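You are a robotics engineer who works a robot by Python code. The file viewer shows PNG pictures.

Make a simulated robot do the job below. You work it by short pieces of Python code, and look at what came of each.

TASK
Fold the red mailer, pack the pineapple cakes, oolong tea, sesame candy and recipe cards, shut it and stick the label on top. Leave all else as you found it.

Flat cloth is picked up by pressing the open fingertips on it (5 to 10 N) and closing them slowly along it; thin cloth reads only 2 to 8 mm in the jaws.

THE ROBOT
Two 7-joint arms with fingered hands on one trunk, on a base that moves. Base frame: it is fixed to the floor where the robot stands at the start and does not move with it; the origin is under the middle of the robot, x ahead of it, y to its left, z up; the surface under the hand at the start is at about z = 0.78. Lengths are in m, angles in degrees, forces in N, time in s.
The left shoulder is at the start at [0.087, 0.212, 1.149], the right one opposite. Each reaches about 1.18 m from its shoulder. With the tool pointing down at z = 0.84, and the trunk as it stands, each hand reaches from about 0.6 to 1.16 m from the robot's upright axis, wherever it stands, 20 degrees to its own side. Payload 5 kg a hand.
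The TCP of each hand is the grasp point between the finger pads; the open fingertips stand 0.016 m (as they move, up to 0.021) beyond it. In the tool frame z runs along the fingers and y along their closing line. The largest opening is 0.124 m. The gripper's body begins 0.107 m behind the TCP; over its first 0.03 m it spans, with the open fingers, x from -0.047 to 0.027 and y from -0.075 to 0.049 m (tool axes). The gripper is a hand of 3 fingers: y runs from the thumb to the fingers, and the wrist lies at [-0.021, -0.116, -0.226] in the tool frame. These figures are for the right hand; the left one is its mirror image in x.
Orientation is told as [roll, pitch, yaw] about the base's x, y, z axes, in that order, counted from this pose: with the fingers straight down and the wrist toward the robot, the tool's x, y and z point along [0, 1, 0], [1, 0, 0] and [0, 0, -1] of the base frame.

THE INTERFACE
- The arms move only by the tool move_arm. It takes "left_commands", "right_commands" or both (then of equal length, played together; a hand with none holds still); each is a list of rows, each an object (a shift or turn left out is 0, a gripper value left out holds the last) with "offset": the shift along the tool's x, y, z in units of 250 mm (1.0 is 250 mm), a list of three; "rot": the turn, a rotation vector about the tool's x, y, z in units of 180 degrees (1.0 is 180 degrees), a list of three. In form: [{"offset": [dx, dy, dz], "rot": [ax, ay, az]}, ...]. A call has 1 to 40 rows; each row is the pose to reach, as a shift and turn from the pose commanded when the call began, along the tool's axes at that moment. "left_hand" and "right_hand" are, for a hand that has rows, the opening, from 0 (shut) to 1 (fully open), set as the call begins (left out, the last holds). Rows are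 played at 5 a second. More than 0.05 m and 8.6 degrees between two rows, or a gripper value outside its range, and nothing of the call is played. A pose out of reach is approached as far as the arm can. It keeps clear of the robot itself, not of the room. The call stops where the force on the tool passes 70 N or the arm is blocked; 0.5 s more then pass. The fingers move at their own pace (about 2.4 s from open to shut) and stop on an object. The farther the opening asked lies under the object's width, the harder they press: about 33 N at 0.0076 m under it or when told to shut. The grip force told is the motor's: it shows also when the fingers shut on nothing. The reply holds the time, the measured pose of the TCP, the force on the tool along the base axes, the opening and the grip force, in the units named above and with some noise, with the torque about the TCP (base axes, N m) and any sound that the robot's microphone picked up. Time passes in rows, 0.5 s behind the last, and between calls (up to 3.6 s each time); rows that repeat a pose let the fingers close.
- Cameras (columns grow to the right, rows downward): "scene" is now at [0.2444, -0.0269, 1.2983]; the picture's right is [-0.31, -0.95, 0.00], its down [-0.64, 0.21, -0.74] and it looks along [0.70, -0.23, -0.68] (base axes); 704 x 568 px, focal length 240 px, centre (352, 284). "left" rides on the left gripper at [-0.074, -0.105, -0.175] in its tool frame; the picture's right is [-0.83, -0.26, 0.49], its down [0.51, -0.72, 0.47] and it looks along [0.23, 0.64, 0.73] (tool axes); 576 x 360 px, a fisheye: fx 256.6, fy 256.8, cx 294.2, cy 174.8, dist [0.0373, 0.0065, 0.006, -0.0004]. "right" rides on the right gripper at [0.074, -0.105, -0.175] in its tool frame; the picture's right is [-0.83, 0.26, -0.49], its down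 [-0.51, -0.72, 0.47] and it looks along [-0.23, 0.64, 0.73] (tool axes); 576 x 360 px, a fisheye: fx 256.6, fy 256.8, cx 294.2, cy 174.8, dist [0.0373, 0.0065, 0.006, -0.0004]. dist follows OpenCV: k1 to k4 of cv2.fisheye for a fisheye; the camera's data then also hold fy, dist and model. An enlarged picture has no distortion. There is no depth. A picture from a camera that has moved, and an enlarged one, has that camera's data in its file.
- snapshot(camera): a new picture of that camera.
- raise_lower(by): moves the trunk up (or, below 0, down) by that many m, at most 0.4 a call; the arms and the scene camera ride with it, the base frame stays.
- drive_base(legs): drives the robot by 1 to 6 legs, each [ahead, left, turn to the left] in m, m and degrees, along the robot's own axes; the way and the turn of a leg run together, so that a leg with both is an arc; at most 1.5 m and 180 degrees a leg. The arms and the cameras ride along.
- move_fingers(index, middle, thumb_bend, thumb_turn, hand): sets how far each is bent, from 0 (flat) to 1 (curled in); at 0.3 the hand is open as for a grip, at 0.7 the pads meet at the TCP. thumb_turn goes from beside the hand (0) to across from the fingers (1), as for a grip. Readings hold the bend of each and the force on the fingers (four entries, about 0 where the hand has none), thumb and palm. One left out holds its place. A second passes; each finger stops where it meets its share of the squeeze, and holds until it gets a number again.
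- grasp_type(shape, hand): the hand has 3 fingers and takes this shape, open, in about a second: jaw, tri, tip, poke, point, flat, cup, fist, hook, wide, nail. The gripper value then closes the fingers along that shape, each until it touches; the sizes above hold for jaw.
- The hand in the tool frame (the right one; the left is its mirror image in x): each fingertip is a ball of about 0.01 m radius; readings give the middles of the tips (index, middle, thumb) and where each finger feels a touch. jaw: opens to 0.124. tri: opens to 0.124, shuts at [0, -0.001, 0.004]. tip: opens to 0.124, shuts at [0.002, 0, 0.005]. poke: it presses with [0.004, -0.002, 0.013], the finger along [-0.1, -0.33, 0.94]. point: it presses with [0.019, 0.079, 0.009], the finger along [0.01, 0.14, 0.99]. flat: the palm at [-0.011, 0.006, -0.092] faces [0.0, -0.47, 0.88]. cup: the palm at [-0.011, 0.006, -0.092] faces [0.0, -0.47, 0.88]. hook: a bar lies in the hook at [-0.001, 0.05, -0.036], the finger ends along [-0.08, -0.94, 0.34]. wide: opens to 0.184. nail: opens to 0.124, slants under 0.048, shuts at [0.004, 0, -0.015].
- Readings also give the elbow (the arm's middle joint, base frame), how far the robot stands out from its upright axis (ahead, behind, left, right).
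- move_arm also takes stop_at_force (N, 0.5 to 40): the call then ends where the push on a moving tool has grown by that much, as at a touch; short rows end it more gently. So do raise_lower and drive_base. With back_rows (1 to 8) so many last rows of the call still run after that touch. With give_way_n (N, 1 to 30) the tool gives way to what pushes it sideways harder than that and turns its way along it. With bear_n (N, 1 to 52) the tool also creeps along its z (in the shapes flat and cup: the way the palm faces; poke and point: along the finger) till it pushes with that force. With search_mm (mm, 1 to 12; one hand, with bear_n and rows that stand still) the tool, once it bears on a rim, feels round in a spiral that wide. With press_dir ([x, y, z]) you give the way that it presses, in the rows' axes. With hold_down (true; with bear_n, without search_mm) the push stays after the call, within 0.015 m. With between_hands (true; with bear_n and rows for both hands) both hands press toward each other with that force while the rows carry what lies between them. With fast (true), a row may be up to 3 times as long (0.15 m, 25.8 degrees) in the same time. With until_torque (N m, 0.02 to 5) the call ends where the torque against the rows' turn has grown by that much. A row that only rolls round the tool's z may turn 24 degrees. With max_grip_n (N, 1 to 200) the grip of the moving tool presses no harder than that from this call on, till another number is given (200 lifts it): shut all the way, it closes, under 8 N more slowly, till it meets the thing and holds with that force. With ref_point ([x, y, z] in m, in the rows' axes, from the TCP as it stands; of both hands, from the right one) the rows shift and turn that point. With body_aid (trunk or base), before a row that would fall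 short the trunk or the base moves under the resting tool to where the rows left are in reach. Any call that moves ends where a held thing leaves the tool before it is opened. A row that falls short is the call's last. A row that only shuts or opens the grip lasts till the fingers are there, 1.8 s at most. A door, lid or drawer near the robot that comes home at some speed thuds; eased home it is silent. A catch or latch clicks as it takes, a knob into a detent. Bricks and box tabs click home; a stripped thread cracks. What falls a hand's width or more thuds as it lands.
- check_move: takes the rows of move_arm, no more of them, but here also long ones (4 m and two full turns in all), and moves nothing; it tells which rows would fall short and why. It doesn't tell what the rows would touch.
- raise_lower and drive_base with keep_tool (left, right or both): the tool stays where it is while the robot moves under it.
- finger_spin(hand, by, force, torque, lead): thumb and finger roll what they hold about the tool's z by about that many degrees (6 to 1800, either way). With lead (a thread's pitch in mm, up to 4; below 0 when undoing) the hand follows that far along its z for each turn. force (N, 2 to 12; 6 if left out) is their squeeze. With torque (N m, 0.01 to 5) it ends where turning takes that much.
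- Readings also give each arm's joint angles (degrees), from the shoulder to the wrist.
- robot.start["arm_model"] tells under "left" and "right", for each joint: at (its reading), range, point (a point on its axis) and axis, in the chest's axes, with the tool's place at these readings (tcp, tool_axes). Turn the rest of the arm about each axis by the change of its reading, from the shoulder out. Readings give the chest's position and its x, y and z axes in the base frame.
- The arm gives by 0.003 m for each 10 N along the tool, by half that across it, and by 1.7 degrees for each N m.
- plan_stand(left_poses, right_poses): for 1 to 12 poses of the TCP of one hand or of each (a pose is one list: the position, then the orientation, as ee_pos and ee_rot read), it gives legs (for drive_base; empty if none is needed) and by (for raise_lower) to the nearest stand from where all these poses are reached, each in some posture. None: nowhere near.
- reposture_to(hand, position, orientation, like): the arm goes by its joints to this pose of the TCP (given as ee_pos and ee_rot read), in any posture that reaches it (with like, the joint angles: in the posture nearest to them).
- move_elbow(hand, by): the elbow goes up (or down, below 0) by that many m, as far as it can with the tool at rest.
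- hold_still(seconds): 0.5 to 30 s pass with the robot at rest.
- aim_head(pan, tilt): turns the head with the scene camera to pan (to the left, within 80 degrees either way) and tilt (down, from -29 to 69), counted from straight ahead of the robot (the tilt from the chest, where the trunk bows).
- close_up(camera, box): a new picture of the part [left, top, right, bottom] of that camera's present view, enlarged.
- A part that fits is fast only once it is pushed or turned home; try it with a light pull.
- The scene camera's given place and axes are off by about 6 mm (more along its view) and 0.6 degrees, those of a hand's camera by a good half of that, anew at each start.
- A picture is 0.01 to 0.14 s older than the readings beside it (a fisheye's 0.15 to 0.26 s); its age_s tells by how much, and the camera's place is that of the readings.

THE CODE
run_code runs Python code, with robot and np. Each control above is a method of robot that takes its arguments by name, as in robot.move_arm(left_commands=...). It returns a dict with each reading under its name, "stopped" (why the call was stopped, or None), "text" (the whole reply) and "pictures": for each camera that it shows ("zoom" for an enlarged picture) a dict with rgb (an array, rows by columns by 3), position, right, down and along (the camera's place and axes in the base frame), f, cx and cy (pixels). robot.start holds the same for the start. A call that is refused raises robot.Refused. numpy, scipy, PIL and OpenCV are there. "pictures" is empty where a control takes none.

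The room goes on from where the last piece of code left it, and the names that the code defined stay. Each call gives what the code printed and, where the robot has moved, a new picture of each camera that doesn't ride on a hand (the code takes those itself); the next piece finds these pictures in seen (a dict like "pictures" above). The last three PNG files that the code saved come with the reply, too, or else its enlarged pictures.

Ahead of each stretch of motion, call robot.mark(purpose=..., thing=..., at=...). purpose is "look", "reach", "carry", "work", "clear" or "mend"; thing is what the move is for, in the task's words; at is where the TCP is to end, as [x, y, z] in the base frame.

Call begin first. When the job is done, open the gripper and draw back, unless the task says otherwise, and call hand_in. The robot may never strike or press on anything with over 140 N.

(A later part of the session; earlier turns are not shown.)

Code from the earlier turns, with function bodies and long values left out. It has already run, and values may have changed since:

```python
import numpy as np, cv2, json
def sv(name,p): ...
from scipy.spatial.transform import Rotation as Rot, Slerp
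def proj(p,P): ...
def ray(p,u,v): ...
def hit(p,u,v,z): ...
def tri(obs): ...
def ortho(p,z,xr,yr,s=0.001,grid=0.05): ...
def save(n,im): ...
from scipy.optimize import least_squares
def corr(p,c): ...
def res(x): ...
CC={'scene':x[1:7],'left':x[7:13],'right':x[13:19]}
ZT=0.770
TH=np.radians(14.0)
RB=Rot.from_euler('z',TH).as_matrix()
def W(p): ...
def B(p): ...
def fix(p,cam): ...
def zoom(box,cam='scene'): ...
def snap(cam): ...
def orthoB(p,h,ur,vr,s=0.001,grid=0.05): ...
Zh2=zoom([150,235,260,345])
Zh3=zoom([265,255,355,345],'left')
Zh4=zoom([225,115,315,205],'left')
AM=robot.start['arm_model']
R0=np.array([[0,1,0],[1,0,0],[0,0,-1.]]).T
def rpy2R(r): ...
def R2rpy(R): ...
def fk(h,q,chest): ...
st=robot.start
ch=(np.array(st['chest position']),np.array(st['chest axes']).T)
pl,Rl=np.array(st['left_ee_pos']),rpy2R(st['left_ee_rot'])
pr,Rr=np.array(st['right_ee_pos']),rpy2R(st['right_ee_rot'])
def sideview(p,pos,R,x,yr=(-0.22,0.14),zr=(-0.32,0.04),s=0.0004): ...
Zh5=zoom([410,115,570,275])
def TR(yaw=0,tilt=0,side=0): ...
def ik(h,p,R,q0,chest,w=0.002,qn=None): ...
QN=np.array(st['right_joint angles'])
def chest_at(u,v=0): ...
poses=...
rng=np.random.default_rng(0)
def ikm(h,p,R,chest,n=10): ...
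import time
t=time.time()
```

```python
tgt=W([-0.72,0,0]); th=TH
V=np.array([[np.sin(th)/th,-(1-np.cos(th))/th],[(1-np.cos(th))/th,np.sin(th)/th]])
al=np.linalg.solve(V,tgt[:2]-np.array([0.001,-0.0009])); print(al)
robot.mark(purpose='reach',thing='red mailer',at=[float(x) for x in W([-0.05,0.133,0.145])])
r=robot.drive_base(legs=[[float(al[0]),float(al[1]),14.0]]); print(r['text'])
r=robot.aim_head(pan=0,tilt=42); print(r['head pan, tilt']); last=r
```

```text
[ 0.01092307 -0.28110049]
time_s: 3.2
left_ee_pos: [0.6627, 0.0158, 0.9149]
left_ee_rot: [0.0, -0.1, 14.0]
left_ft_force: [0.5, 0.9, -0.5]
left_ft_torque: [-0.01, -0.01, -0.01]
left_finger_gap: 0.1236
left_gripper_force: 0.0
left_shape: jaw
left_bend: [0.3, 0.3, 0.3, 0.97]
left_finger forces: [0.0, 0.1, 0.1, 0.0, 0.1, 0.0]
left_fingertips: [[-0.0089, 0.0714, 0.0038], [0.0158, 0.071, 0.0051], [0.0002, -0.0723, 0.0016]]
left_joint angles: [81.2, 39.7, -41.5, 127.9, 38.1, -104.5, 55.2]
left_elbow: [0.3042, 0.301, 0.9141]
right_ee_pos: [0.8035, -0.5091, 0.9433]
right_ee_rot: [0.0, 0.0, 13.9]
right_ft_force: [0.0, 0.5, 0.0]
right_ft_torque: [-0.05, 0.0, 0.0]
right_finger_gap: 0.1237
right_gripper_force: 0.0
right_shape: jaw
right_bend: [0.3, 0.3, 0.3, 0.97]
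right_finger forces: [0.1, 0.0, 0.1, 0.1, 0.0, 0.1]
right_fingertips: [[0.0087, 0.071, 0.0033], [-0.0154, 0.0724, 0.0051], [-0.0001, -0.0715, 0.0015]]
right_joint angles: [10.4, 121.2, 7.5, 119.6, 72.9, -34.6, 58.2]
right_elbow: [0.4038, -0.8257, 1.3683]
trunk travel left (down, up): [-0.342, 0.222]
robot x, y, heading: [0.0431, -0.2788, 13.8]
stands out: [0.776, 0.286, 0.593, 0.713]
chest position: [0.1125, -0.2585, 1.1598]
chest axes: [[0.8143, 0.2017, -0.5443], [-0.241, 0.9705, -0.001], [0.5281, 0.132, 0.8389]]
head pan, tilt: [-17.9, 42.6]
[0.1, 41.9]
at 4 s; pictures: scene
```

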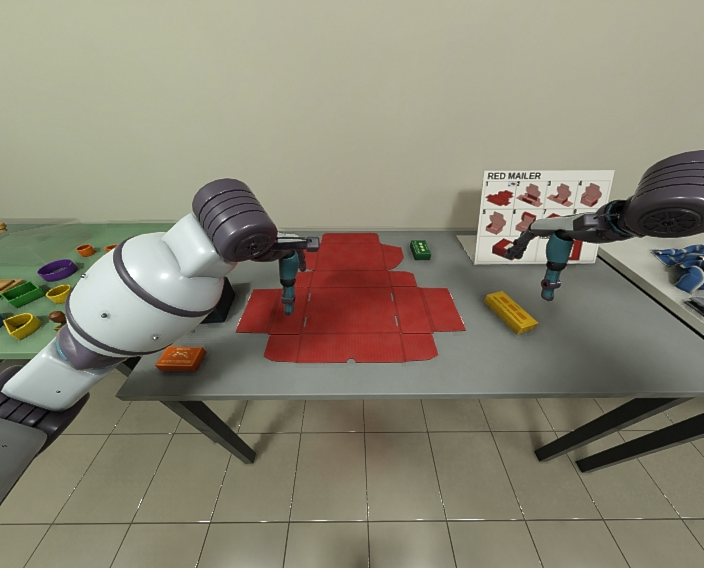

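```python
Z1=zoom([225,220,480,380]); save('a.png',orthoB(Z1,0.0025,(-0.27,0.5),(-0.35,0.35),0.0007,0.05))
robot.mark(purpose='reach',thing='red mailer front wall',at=[float(x) for x in W([-0.16,0.06,0.03])])
r=robot.grasp_type(shape='nail',hand='left'); last=r
print(r['text'])
Lp=snap('left'); save('b.png',cv2.resize(Lp['rgb'],None,fx=2,fy=2,interpolation=cv2.INTER_CUBIC))
Rp=snap('right'); save('c.png',cv2.resize(Rp['rgb'],None,fx=2,fy=2,interpolation=cv2.INTER_CUBIC))
```

```text
time_s: 5.3
left_ee_pos: [0.6631, 0.014, 0.9142]
left_ee_rot: [0.0, -0.1, 14.0]
left_ft_force: [0.1, 0.1, -0.3]
left_ft_torque: [0.01, -0.03, 0.03]
left_finger_gap: 0.1164
left_gripper_force: 0.1
left_shape: nail
left_bend: [0.31, 0.92, 0.3, 0.97]
left_finger forces: [0.1, 0.1, 0.0, 0.0, 0.0, 0.0]
left_fingertips: [[-0.0004, 0.0709, 0.0029], [0.0132, -0.0043, -0.0554], [0.0002, -0.0723, 0.0016]]
left_joint angles: [81.2, 39.7, -41.5, 127.9, 38.1, -104.5, 55.2]
left_elbow: [0.3042, 0.301, 0.9141]
right_ee_pos: [0.8047, -0.5103, 0.9424]
right_ee_rot: [0.0, 0.0, 13.9]
right_ft_force: [0.2, -0.9, 0.2]
right_ft_torque: [0.01, 0.03, -0.04]
right_finger_gap: 0.1237
right_gripper_force: 0.0
right_shape: jaw
right_bend: [0.3, 0.3, 0.3, 0.97]
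right_finger forces: [0.0, 0.0, 0.1, 0.0, 0.0, 0.0]
right_fingertips: [[0.0087, 0.071, 0.0033], [-0.0154, 0.0724, 0.0051], [-0.0001, -0.0715, 0.0015]]
right_joint angles: [10.4, 121.2, 7.5, 119.6, 72.9, -34.6, 58.2]
right_elbow: [0.4038, -0.8257, 1.3683]
trunk travel left (down, up): [-0.342, 0.222]
robot x, y, heading: [0.0432, -0.2792, 13.8]
stands out: [0.776, 0.286, 0.592, 0.715]
chest position: [0.1135, -0.2599, 1.1605]
chest axes: [[0.8142, 0.2021, -0.5442], [-0.2409, 0.9706, 0.0], [0.5282, 0.1311, 0.8389]]
head pan, tilt: [0.1, 41.9]
at 6 s; pictures: scene, a.png, b.png, c.png
```

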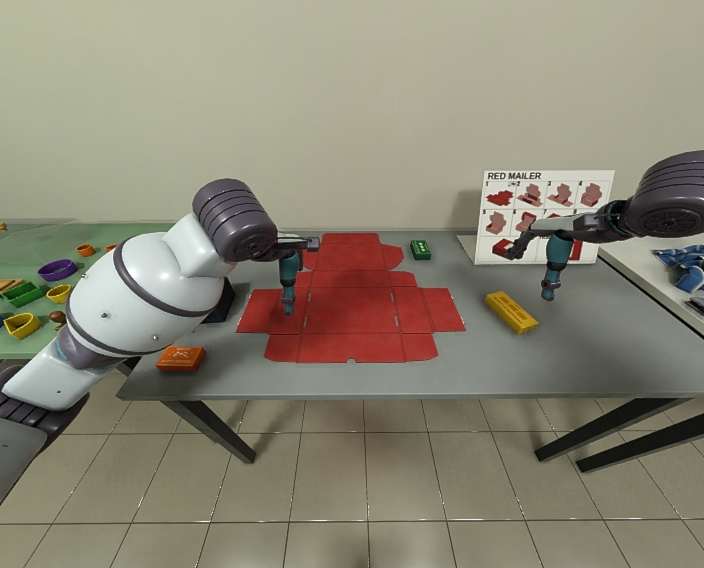

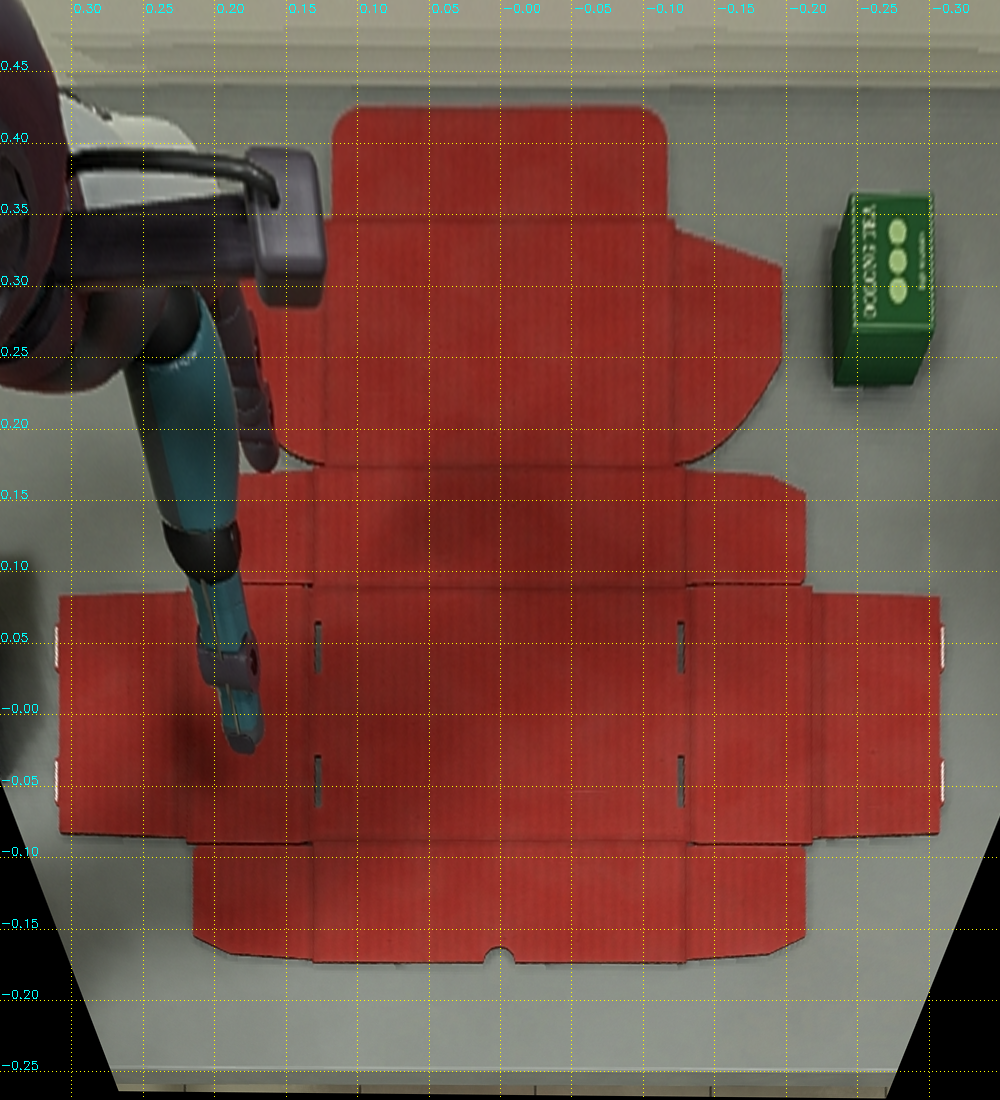

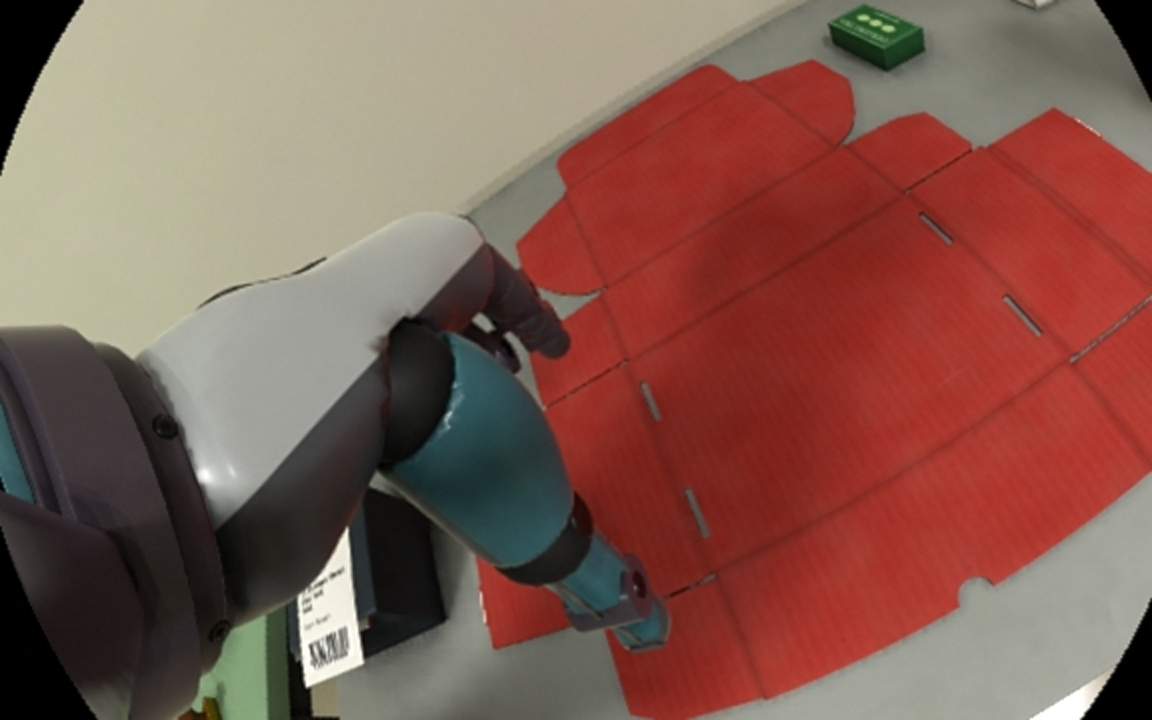

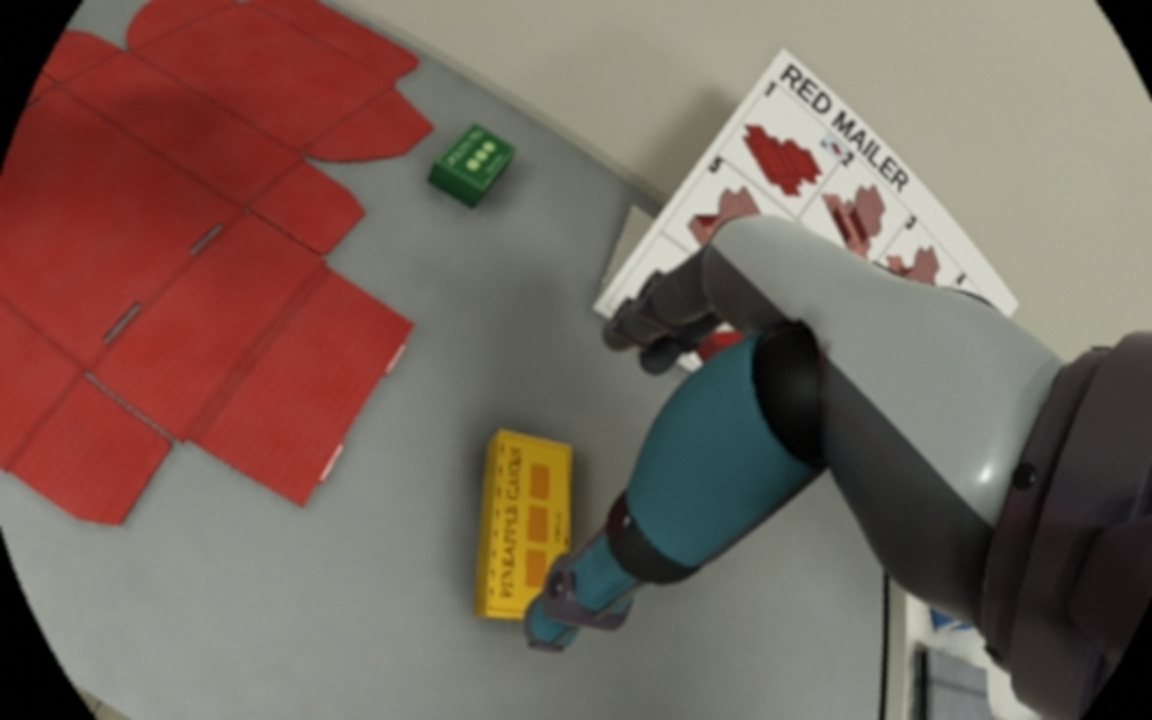

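```python
from scipy.interpolate import PchipInterpolator
CMD={}
def meas(h,r=None):
    r=r or last; return np.array(r[h+'_ee_pos']),rpy2R(r[h+'_ee_rot'])
for h in ('left','right'): CMD[h]=meas(h)
def cur(h): return B(CMD[h][0]),CMD[h][1]
def curve(h,wps):
    """dense smooth curve through waypoints (table-frame position, base rotation), from the commanded pose"""
    P=[CMD[h][0]]+[W(p) for p,R in wps]; Rs=[CMD[h][1]]+[R for p,R in wps]
    d=[max(np.linalg.norm(P[i+1]-P[i])/0.05,np.degrees(Rot.from_matrix(Rs[i].T@Rs[i+1]).magnitude())/8.6,1e-3) for i in range(len(P)-1)]
    t=np.r_[0,np.cumsum(d)]; return t,PchipInterpolator(t,np.array(P)),Slerp(t,Rot.from_matrix(np.array(Rs)))
def sample(c,n,ease=True):
    t,fp,fr=c; s=np.arange(1,n+1)/n
    if ease and n>4:
        w=np.minimum(1,np.minimum(np.arange(1,n+1),np.arange(n,0,-1))/2.0); s=np.cumsum(w)/w.sum()
    tt=np.clip(s*t[-1],0,t[-1]); return [(fp(x),fr(x).as_matrix()) for x in tt]
def okrows(h,L,lim=0.97):
    p0,R0_=CMD[h]
    for p,R in L:
        if np.linalg.norm(p-p0)>0.05*lim or np.degrees(Rot.from_matrix(R0_.T@R).magnitude())>8.6*lim: return False
        p0,R0_=p,R
    return True
def torows(h,L):
    p0,R0_=CMD[h]
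    return [{'offset':[float(x) for x in R0_.T@(p-p0)/0.25],'rot':[float(x) for x in Rot.from_matrix(R0_.T@R).as_rotvec()/np.pi]} for p,R in L]
def plan(left=None,right=None,n=None,ease=True):
    cs={h:curve(h,w) for h,w in (('left',left),('right',right)) if w}
    n=n or 1
    while True:
        Ls={h:sample(c,n,ease) for h,c in cs.items()}
        if all(okrows(h,L) for h,L in Ls.items()): return Ls
        n+=1
def check(Ls):
    r=robot.check_move(**{h+'_commands':torows(h,L) for h,L in Ls.items()}); return r['text']
def brief(r,hs=('left','right')):
    print('t',r['time_s'],'stopped:',r['stopped'])
    for h in hs:
        p,R=meas(h,r); print(h,'tcp',np.round(B(p),4),'err',np.round(B(p)-B(CMD[h][0]),4),'F',np.round(np.array(r[h+'_ft_force'])@RB,1),'gap',r[h+'_finger_gap'],'grip',r[h+'_gripper_force'],'ff',r[h+'_finger forces'],'q',np.round(r[h+'_joint angles']).astype(int).tolist())
        print('    tips',np.round([B(p+R@np.array(t)) for t in r[h+'_fingertips']],4).tolist(),'elbow',np.round(B(r[h+'_elbow']),2))
    for ln in r['text'].split('\n'):
        k=ln.split(':')[0]
        if k not in robot.start: print('  >',ln)
def play(Ls,lh=None,rh=None,**kw):
    global last
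    a={h+'_commands':torows(h,L) for h,L in Ls.items()}
    if lh is not None: a['left_hand']=float(lh)
    if rh is not None: a['right_hand']=float(rh)
    r=robot.move_arm(**a,**kw); last=r
    for h,L in Ls.items():
        CMD[h]=L[-1]
        p,R=meas(h)
        if r['stopped'] or 'bear_n' in kw or np.linalg.norm(p-L[-1][0])>0.008: CMD[h]=(p,R)
    brief(r,list(Ls)); return r
def mark(purpose,thing,p): robot.mark(purpose=purpose,thing=thing,at=[round(float(x),4) for x in W(p)])
Ls=plan(left=[([-0.158,0.05,0.065],TR(-15,22))],right=[([0.0,-0.25,0.14],TR(35,3)),([0.015,-0.06,0.04],TR(70,5))])
print(len(Ls['left'])); print(check(Ls))
```

```text
11
left hand would fall short: row 9, 10, 11 (row 9: joint 4 at its end (1 is at the shoulder); short by 0.005 m and 1.0 degrees; the last pose is in reach with the trunk moved by 0.05 m; with body_aid the robot looks for a place from which the rows are in reach)
left fingertips at the last pose, as now bent (base frame): [[0.645, -0.094, 0.86], [0.554, -0.079, 0.887], [0.512, -0.092, 0.808]]
right fingertips at the last pose, as now bent (base frame): [[0.771, -0.087, 0.812], [0.796, -0.088, 0.811], [0.765, -0.229, 0.802]]
at 8 s; pictures: scene
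```

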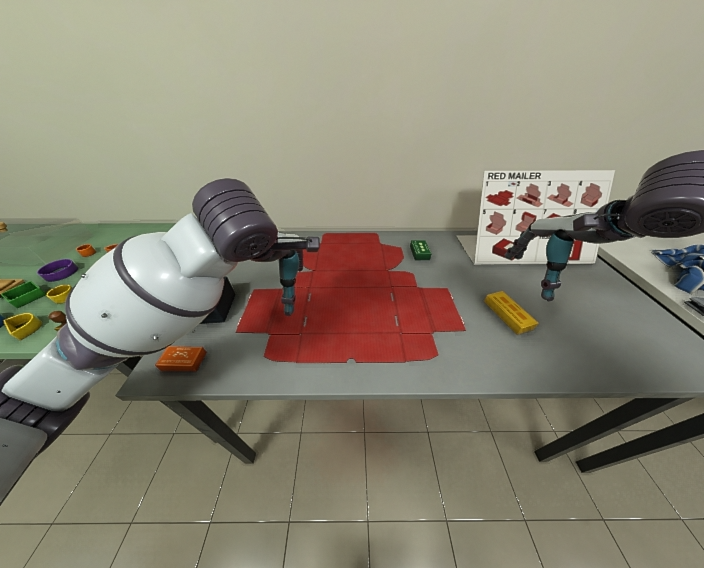

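```python
for v,yaw,tilt in [(0.035,-15,22),(0.03,-8,22),(0.03,0,22),(0.03,-15,15),(-0.03,-10,22)]:
    Ls=plan(left=[([-0.158,v,0.05],TR(yaw,tilt)),([-0.158,v,0.005],TR(yaw,tilt)),([-0.12,v,0.06],TR(yaw,tilt)),([-0.03,v,0.07],TR(yaw,tilt))])
    print(v,yaw,tilt,check(Ls).split('\n')[0])
```

```text
0.035 -15 22 left hand would fall short: row 5 (row 5: joint 4 at its end (1 is at the shoulder); short by 0.009 m and 2.0 degrees; another posture of the arm reaches the last pose; with body_aid the robot looks for a place from which the rows are in reach)
0.03 -8 22 every row is in reach
0.03 0 22 every row is in reach
0.03 -15 15 every row is in reach
-0.03 -10 22 every row is in reach
at 11 s; pictures: scene
```

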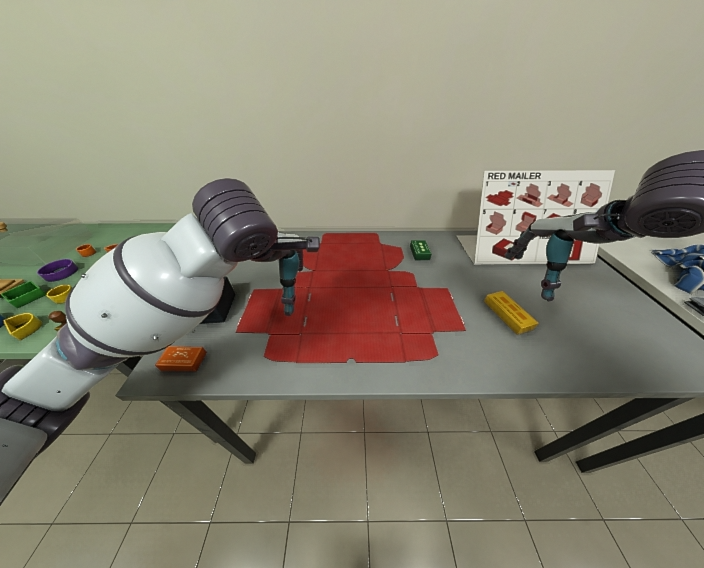

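```python
Ls=plan(left=[([-0.158,0.032,0.045],TR(-5,20))],right=[([0.0,-0.26,0.14],TR(35,3)),([0.015,-0.075,0.04],TR(70,5))],n=12)
print(check(Ls).split('\n')[0])
mark('reach','red mailer front wall',[-0.158,0.032,0.045])
r=play(Ls,lh=0.33,rh=0.12)
print(r['left_fingertips'],r['left_bend'],r['right_fingertips'])
Rp=snap('right'); save('a.png',cv2.resize(Rp['rgb'],None,fx=2,fy=2,interpolation=cv2.INTER_CUBIC))
Lp=snap('left'); save('b.png',cv2.resize(Lp['rgb'],None,fx=2,fy=2,interpolation=cv2.INTER_CUBIC))
```

```text
every row is in reach
t 16.2 stopped: None
left tcp [-0.1592  0.0325  0.0437] err [-0.0012  0.0005 -0.0013] F [0.3 0.7 0.5] gap 0.0409 grip 0.0 ff [0.0, 0.0, 0.0, 0.0, 0.0, 0.0] q [66, 38, -62, 143, -3, -96, 65]
    tips [[-0.1353, 0.0264, 0.0681], [-0.1809, 0.0482, 0.0961], [-0.194, 0.0334, 0.0483]] elbow [-0.4   0.48  0.06]
right tcp [ 0.0146 -0.0773  0.0405] err [-0.0004 -0.0023  0.0005] F [-1.   0.6  1.3] gap 0.0137 grip 0.1 ff [0.0, 0.0, 0.1, 0.1, 0.0, 0.0] q [-44, 137, 56, 102, 119, -25, -33]
    tips [[0.0129, -0.0585, 0.0367], [0.0346, -0.0662, 0.0378], [0.0093, -0.0939, 0.0348]] elbow [-0.27 -0.52  0.44]
  > left joints allow a turn about the tool's z of: [320.0, -90.0]
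  > right joints allow a turn about the tool's z of: [10.0, -70.0]
[[-0.004, 0.0311, -0.0148], [0.0138, -0.0041, -0.0571], [-0.002, -0.0312, -0.016]] [0.67, 0.93, 0.5, 1.0] [[0.008, 0.0167, 0.0053], [-0.015, 0.017, 0.0042], [-0.0007, -0.0178, 0.0041]]
at 16 s; pictures: scene, a.png, b.png
```

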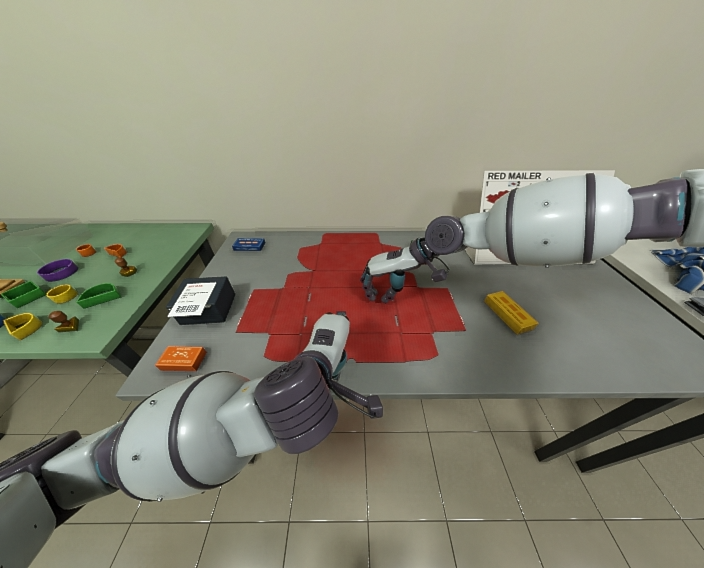

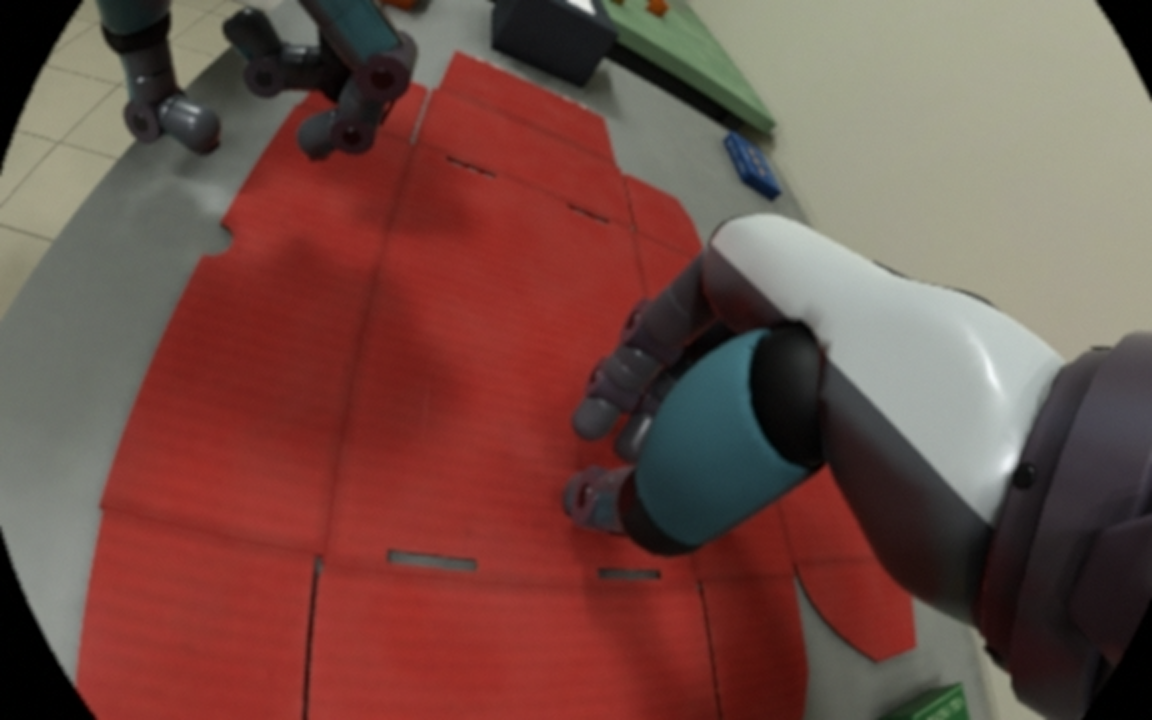

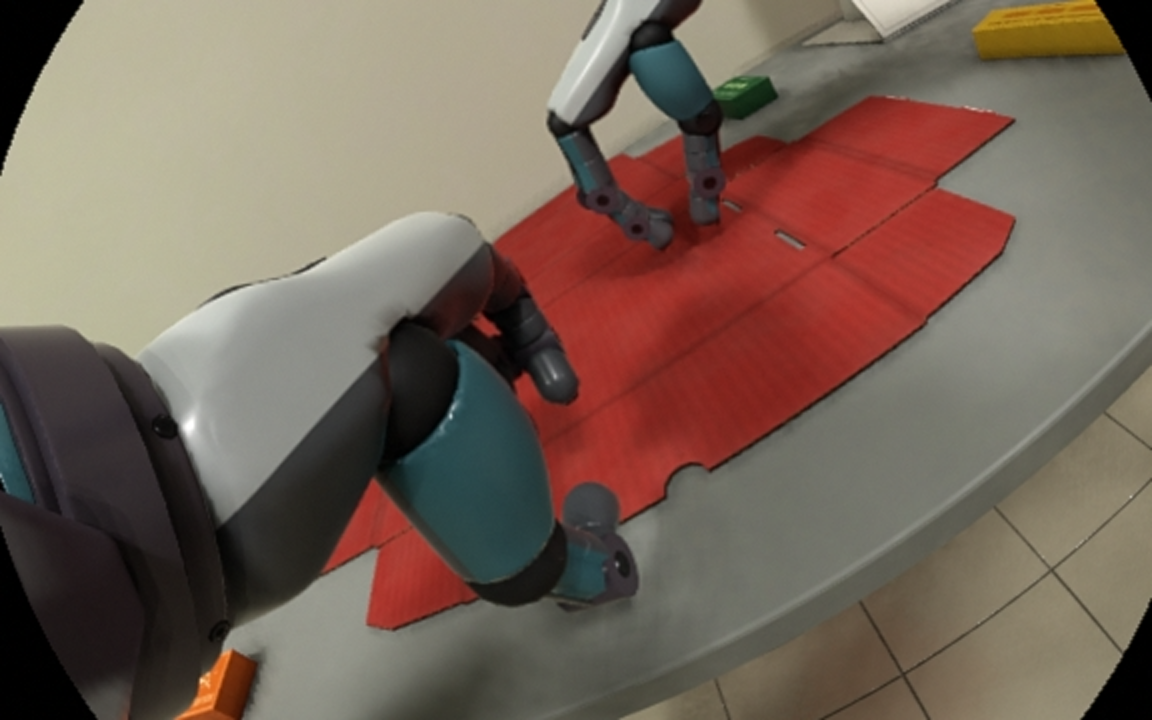

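```python
Zr=zoom([50,20,130,100],'right'); Zr2=zoom([30,0,230,130],'right')
pl,Rl=meas('left')
save('a.png',sideview(Zr,pl,Rl,-0.002,(-0.09,0.01),(-0.07,0.02),0.0001))
save('b.png',sideview(Zr2,pl,Rl,-0.003,(-0.1,0.1),(-0.13,0.03),0.0002))
Zl=zoom([255,0,385,135],'left'); pr,Rr=meas('right'); save('c.png',sideview(Zl,pr,Rr,0.004,(-0.12,0.1),(-0.17,0.03),0.00025))
```

```text
at 16 s; pictures: a.png, b.png, c.png
```

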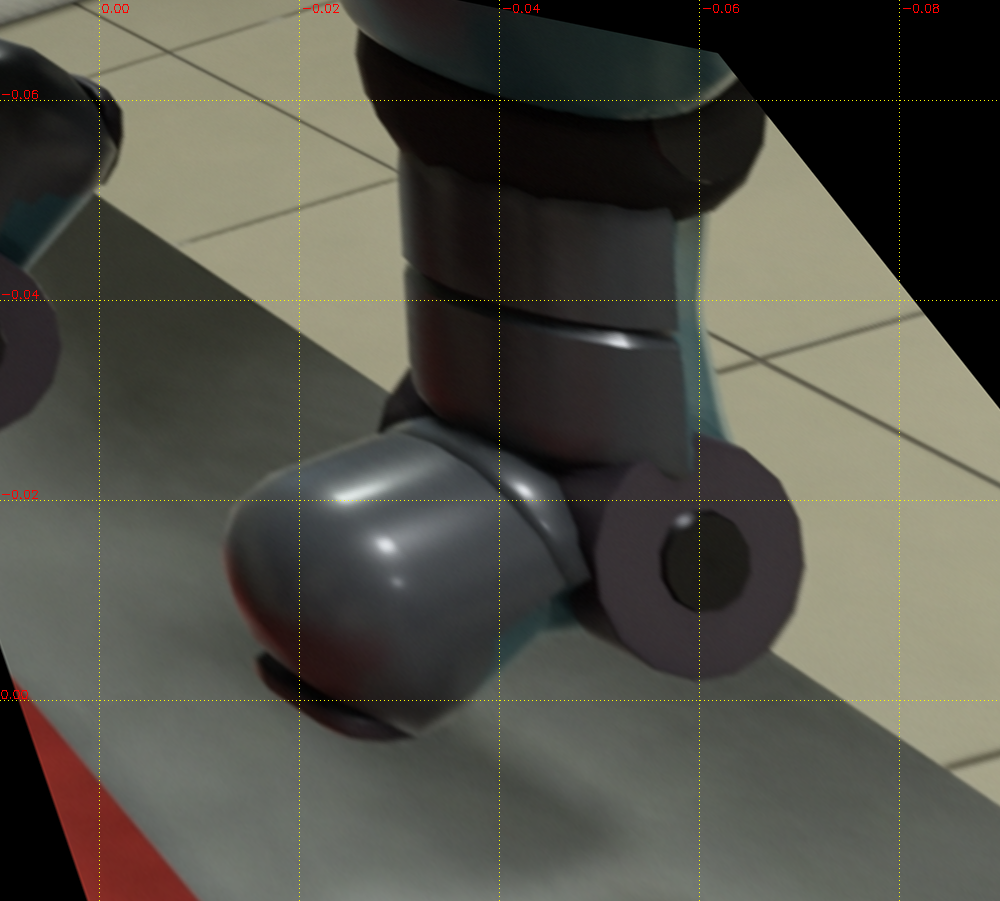

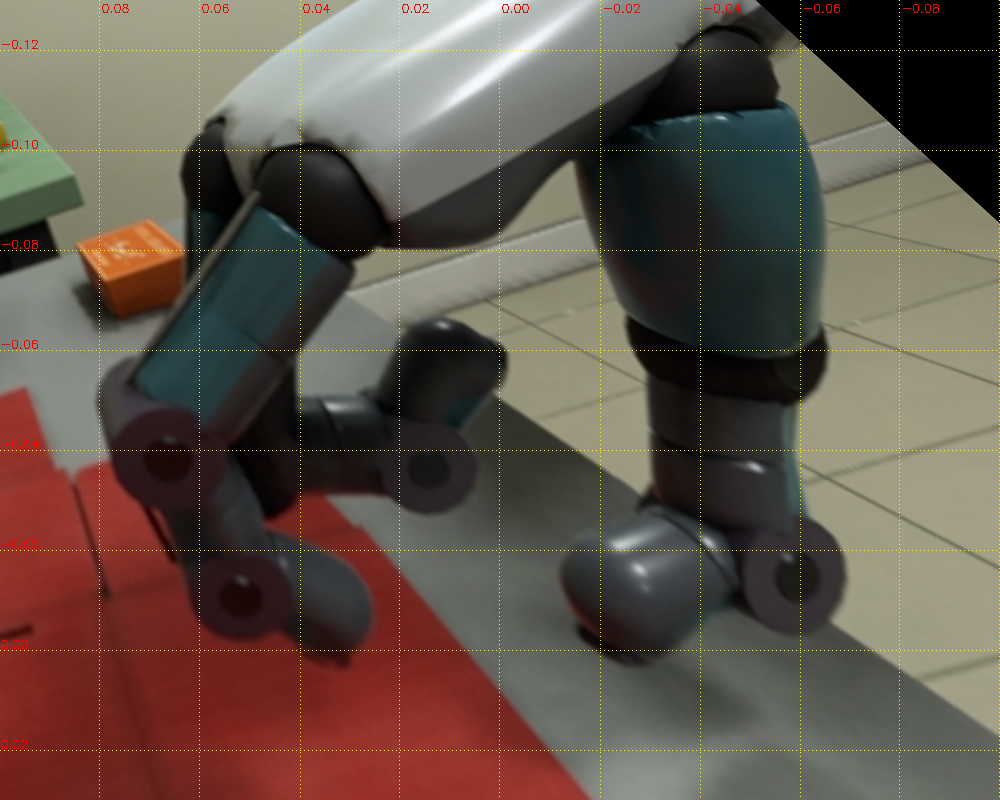

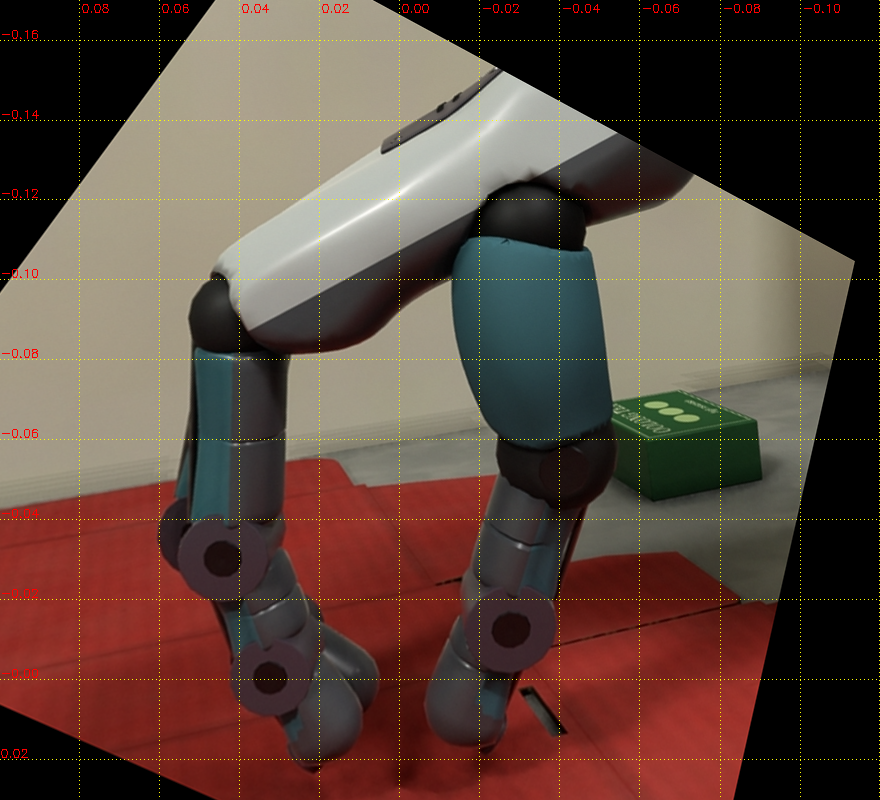

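```python
Zl=zoom([300,75,370,135],'left'); pr,Rr=meas('right'); save('a.png',sideview(Zl,pr,Rr,0.004,(-0.045,0.05),(-0.035,0.03),0.00008))
print('Lcam in R tool',(Zl['position']-pr)@Rr,'Rcam in L tool',(Zr['position']-pl)@Rl)
a=cv2.resize(Zh2['rgb'][470:550,360:460],None,fx=7,fy=7,interpolation=cv2.INTER_CUBIC)
b=cv2.resize(Zh3['rgb'][310:450,265:440],None,fx=4,fy=4,interpolation=cv2.INTER_CUBIC)
save('b.png',np.hstack([a,b]))
im=np.clip((Zr['rgb']/255.)**0.55*255,0,255).astype(np.uint8); save('c.png',cv2.resize(im,None,fx=2,fy=2,interpolation=cv2.INTER_CUBIC))
```

```text
Lcam in R tool [ 0.33395242 -0.05497219 -0.13757249] Rcam in L tool [-0.19179873  0.12914132 -0.12288626]
at 16 s; pictures: a.png, b.png, c.png
```

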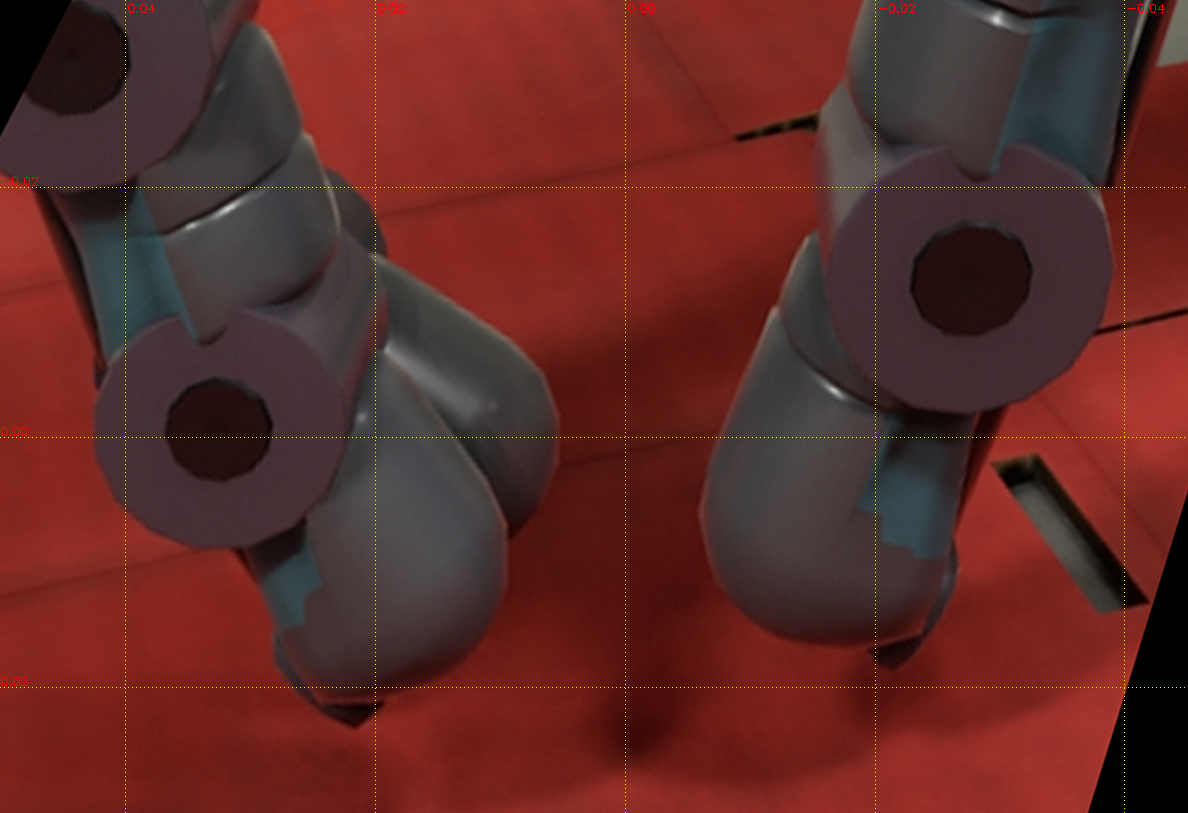

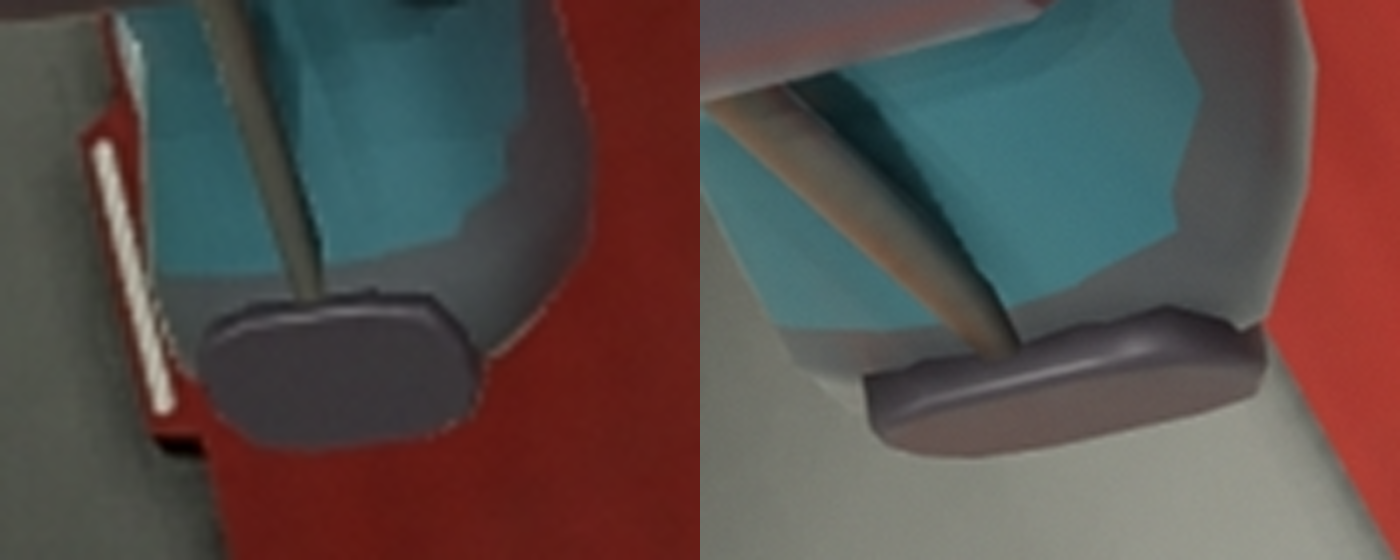

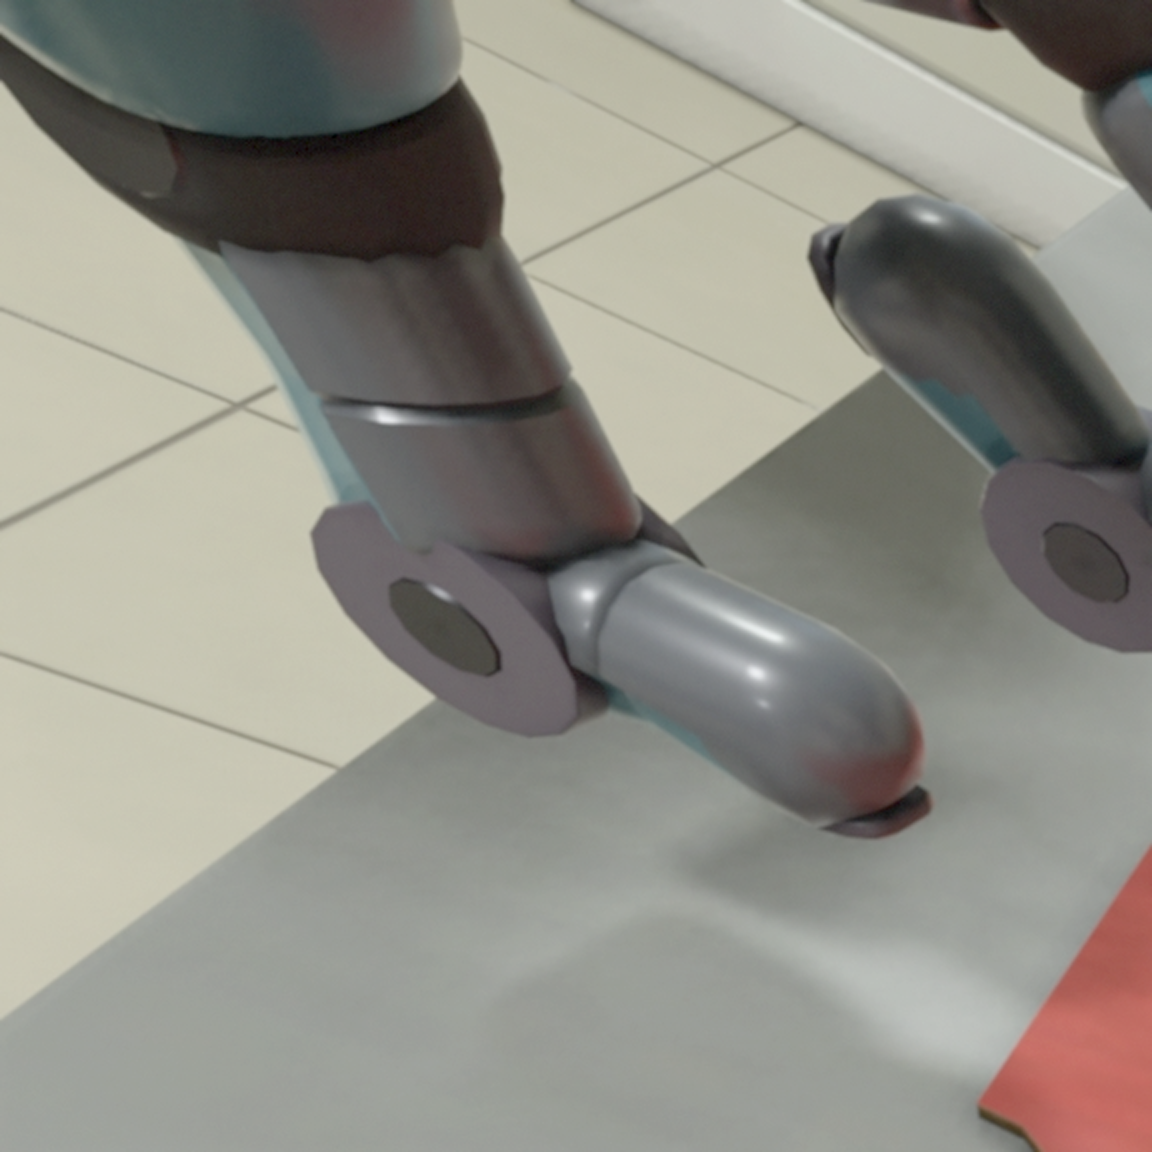

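```python
def at(pt,off,R): 
    """TCP (table frame) that puts tool point off at table point pt"""
    return np.asarray(pt,float)-RB.T@R@np.asarray(off,float)
THN=np.array([-0.002,-0.0312,-0.016])
RL=TR(-3,12); pL=at([-0.186,0.033,0.021],THN,RL)
pR,RR=cur('right')
Ls=plan(left=[(pL,RL)],right=[(pR+[0,0,-0.014],RR)],n=3,ease=False); 
mark('reach','red mailer floor and front wall',pR+[0,0,-0.022])
r=play(Ls)
Ls=plan(right=[(pR+[0,0,-0.03],RR)],n=6,ease=False)
r=play(Ls,stop_at_force=6); print(r['right_fingertips'])
```

```text
t 17.4 stopped: None
left tcp [-0.1519  0.036   0.013 ] err [0.0002 0.0028 0.0012] F [ 0.4 -0.6  1.1] gap 0.0409 grip 0.1 ff [0.0, 0.0, 0.0, 0.1, 0.1, 0.1] q [66, 36, -60, 139, 4, -97, 65]
    tips [[-0.1249, 0.0307, 0.0341], [-0.1672, 0.0509, 0.0679], [-0.1858, 0.0359, 0.0221]] elbow [-0.4   0.47  0.05]
right tcp [ 0.0146 -0.076   0.0314] err [-0.0004 -0.001   0.0054] F [-0.7 -1.5 10.9] gap 0.0142 grip 0.0 ff [0.0, 0.1, 0.0, 0.0, 11.1, 0.0] q [-44, 137, 56, 102, 118, -24, -33]
    tips [[0.0131, -0.0572, 0.0275], [0.0347, -0.065, 0.0287], [0.0089, -0.092, 0.0267]] elbow [-0.27 -0.51  0.44]
  > right_touch: [-, -, [0.0041, -0.0214, 0.0152]]
  > left joints allow a turn about the tool's z of: [300.0, -20.0]
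  > right joints allow a turn about the tool's z of: [10.0, -60.0]
t 18.4 stopped: stopped in row 3 (right hand): the force on the tool changed by as much as was asked; the commanded pose now lies on the row's line, as far along as the tool got
right tcp [ 0.0154 -0.0752  0.0325] err [0. 0. 0.] F [ 0.  -0.8  3. ] gap 0.0132 grip 0.1 ff [0.0, 0.1, 0.1, 0.0, 2.9, 0.1] q [-44, 137, 56, 102, 119, -25, -33]
    tips [[0.0137, -0.0565, 0.0286], [0.0354, -0.0642, 0.0298], [0.0082, -0.0933, 0.0266]] elbow [-0.27 -0.51  0.44]
  > right_touch: [-, -, [0.005, -0.024, 0.0173]]
  > right joints allow a turn about the tool's z of: [10.0, -70.0]
  > stopped in row 3 (right hand): the force on the tool changed by as much as was asked; the commanded pose now lies on the row's line, as far along as the tool got
[[0.008, 0.0167, 0.0053], [-0.015, 0.017, 0.0042], [0.0005, -0.0198, 0.0042]]
at 18 s; pictures: scene
```

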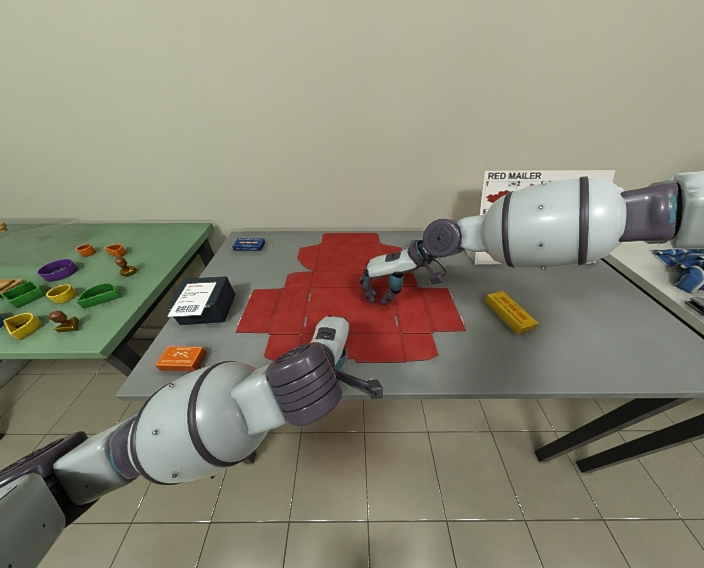

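```python
def raw(p,cam):  # undo present correction
    c=CC[cam]; M2=np.stack([p['right'],p['down'],p['along']],1); M=M2@Rot.from_rotvec(c[3:]).as_matrix().T
    q=dict(p); q['position']=p['position']-M@c[:3]; q['right'],q['down'],q['along']=M.T; return q
Lc=snap('left'); Rc=snap('right')
Z1raw=raw(Z1,'scene'); Lraw=raw(Lc,'left'); Rraw=raw(Rc,'right')
ur,vr=(-0.22,0.38),(-0.33,0.33)
save('a.png',orthoB(Lc,0.013,ur,vr,0.0006,0)); save('b.png',orthoB(Rc,0.013,ur,vr,0.0006,0)); save('c.png',orthoB(Z1,0.0025,ur,vr,0.0006,0))
```

```text
at 18 s; pictures: a.png, b.png, c.png
```

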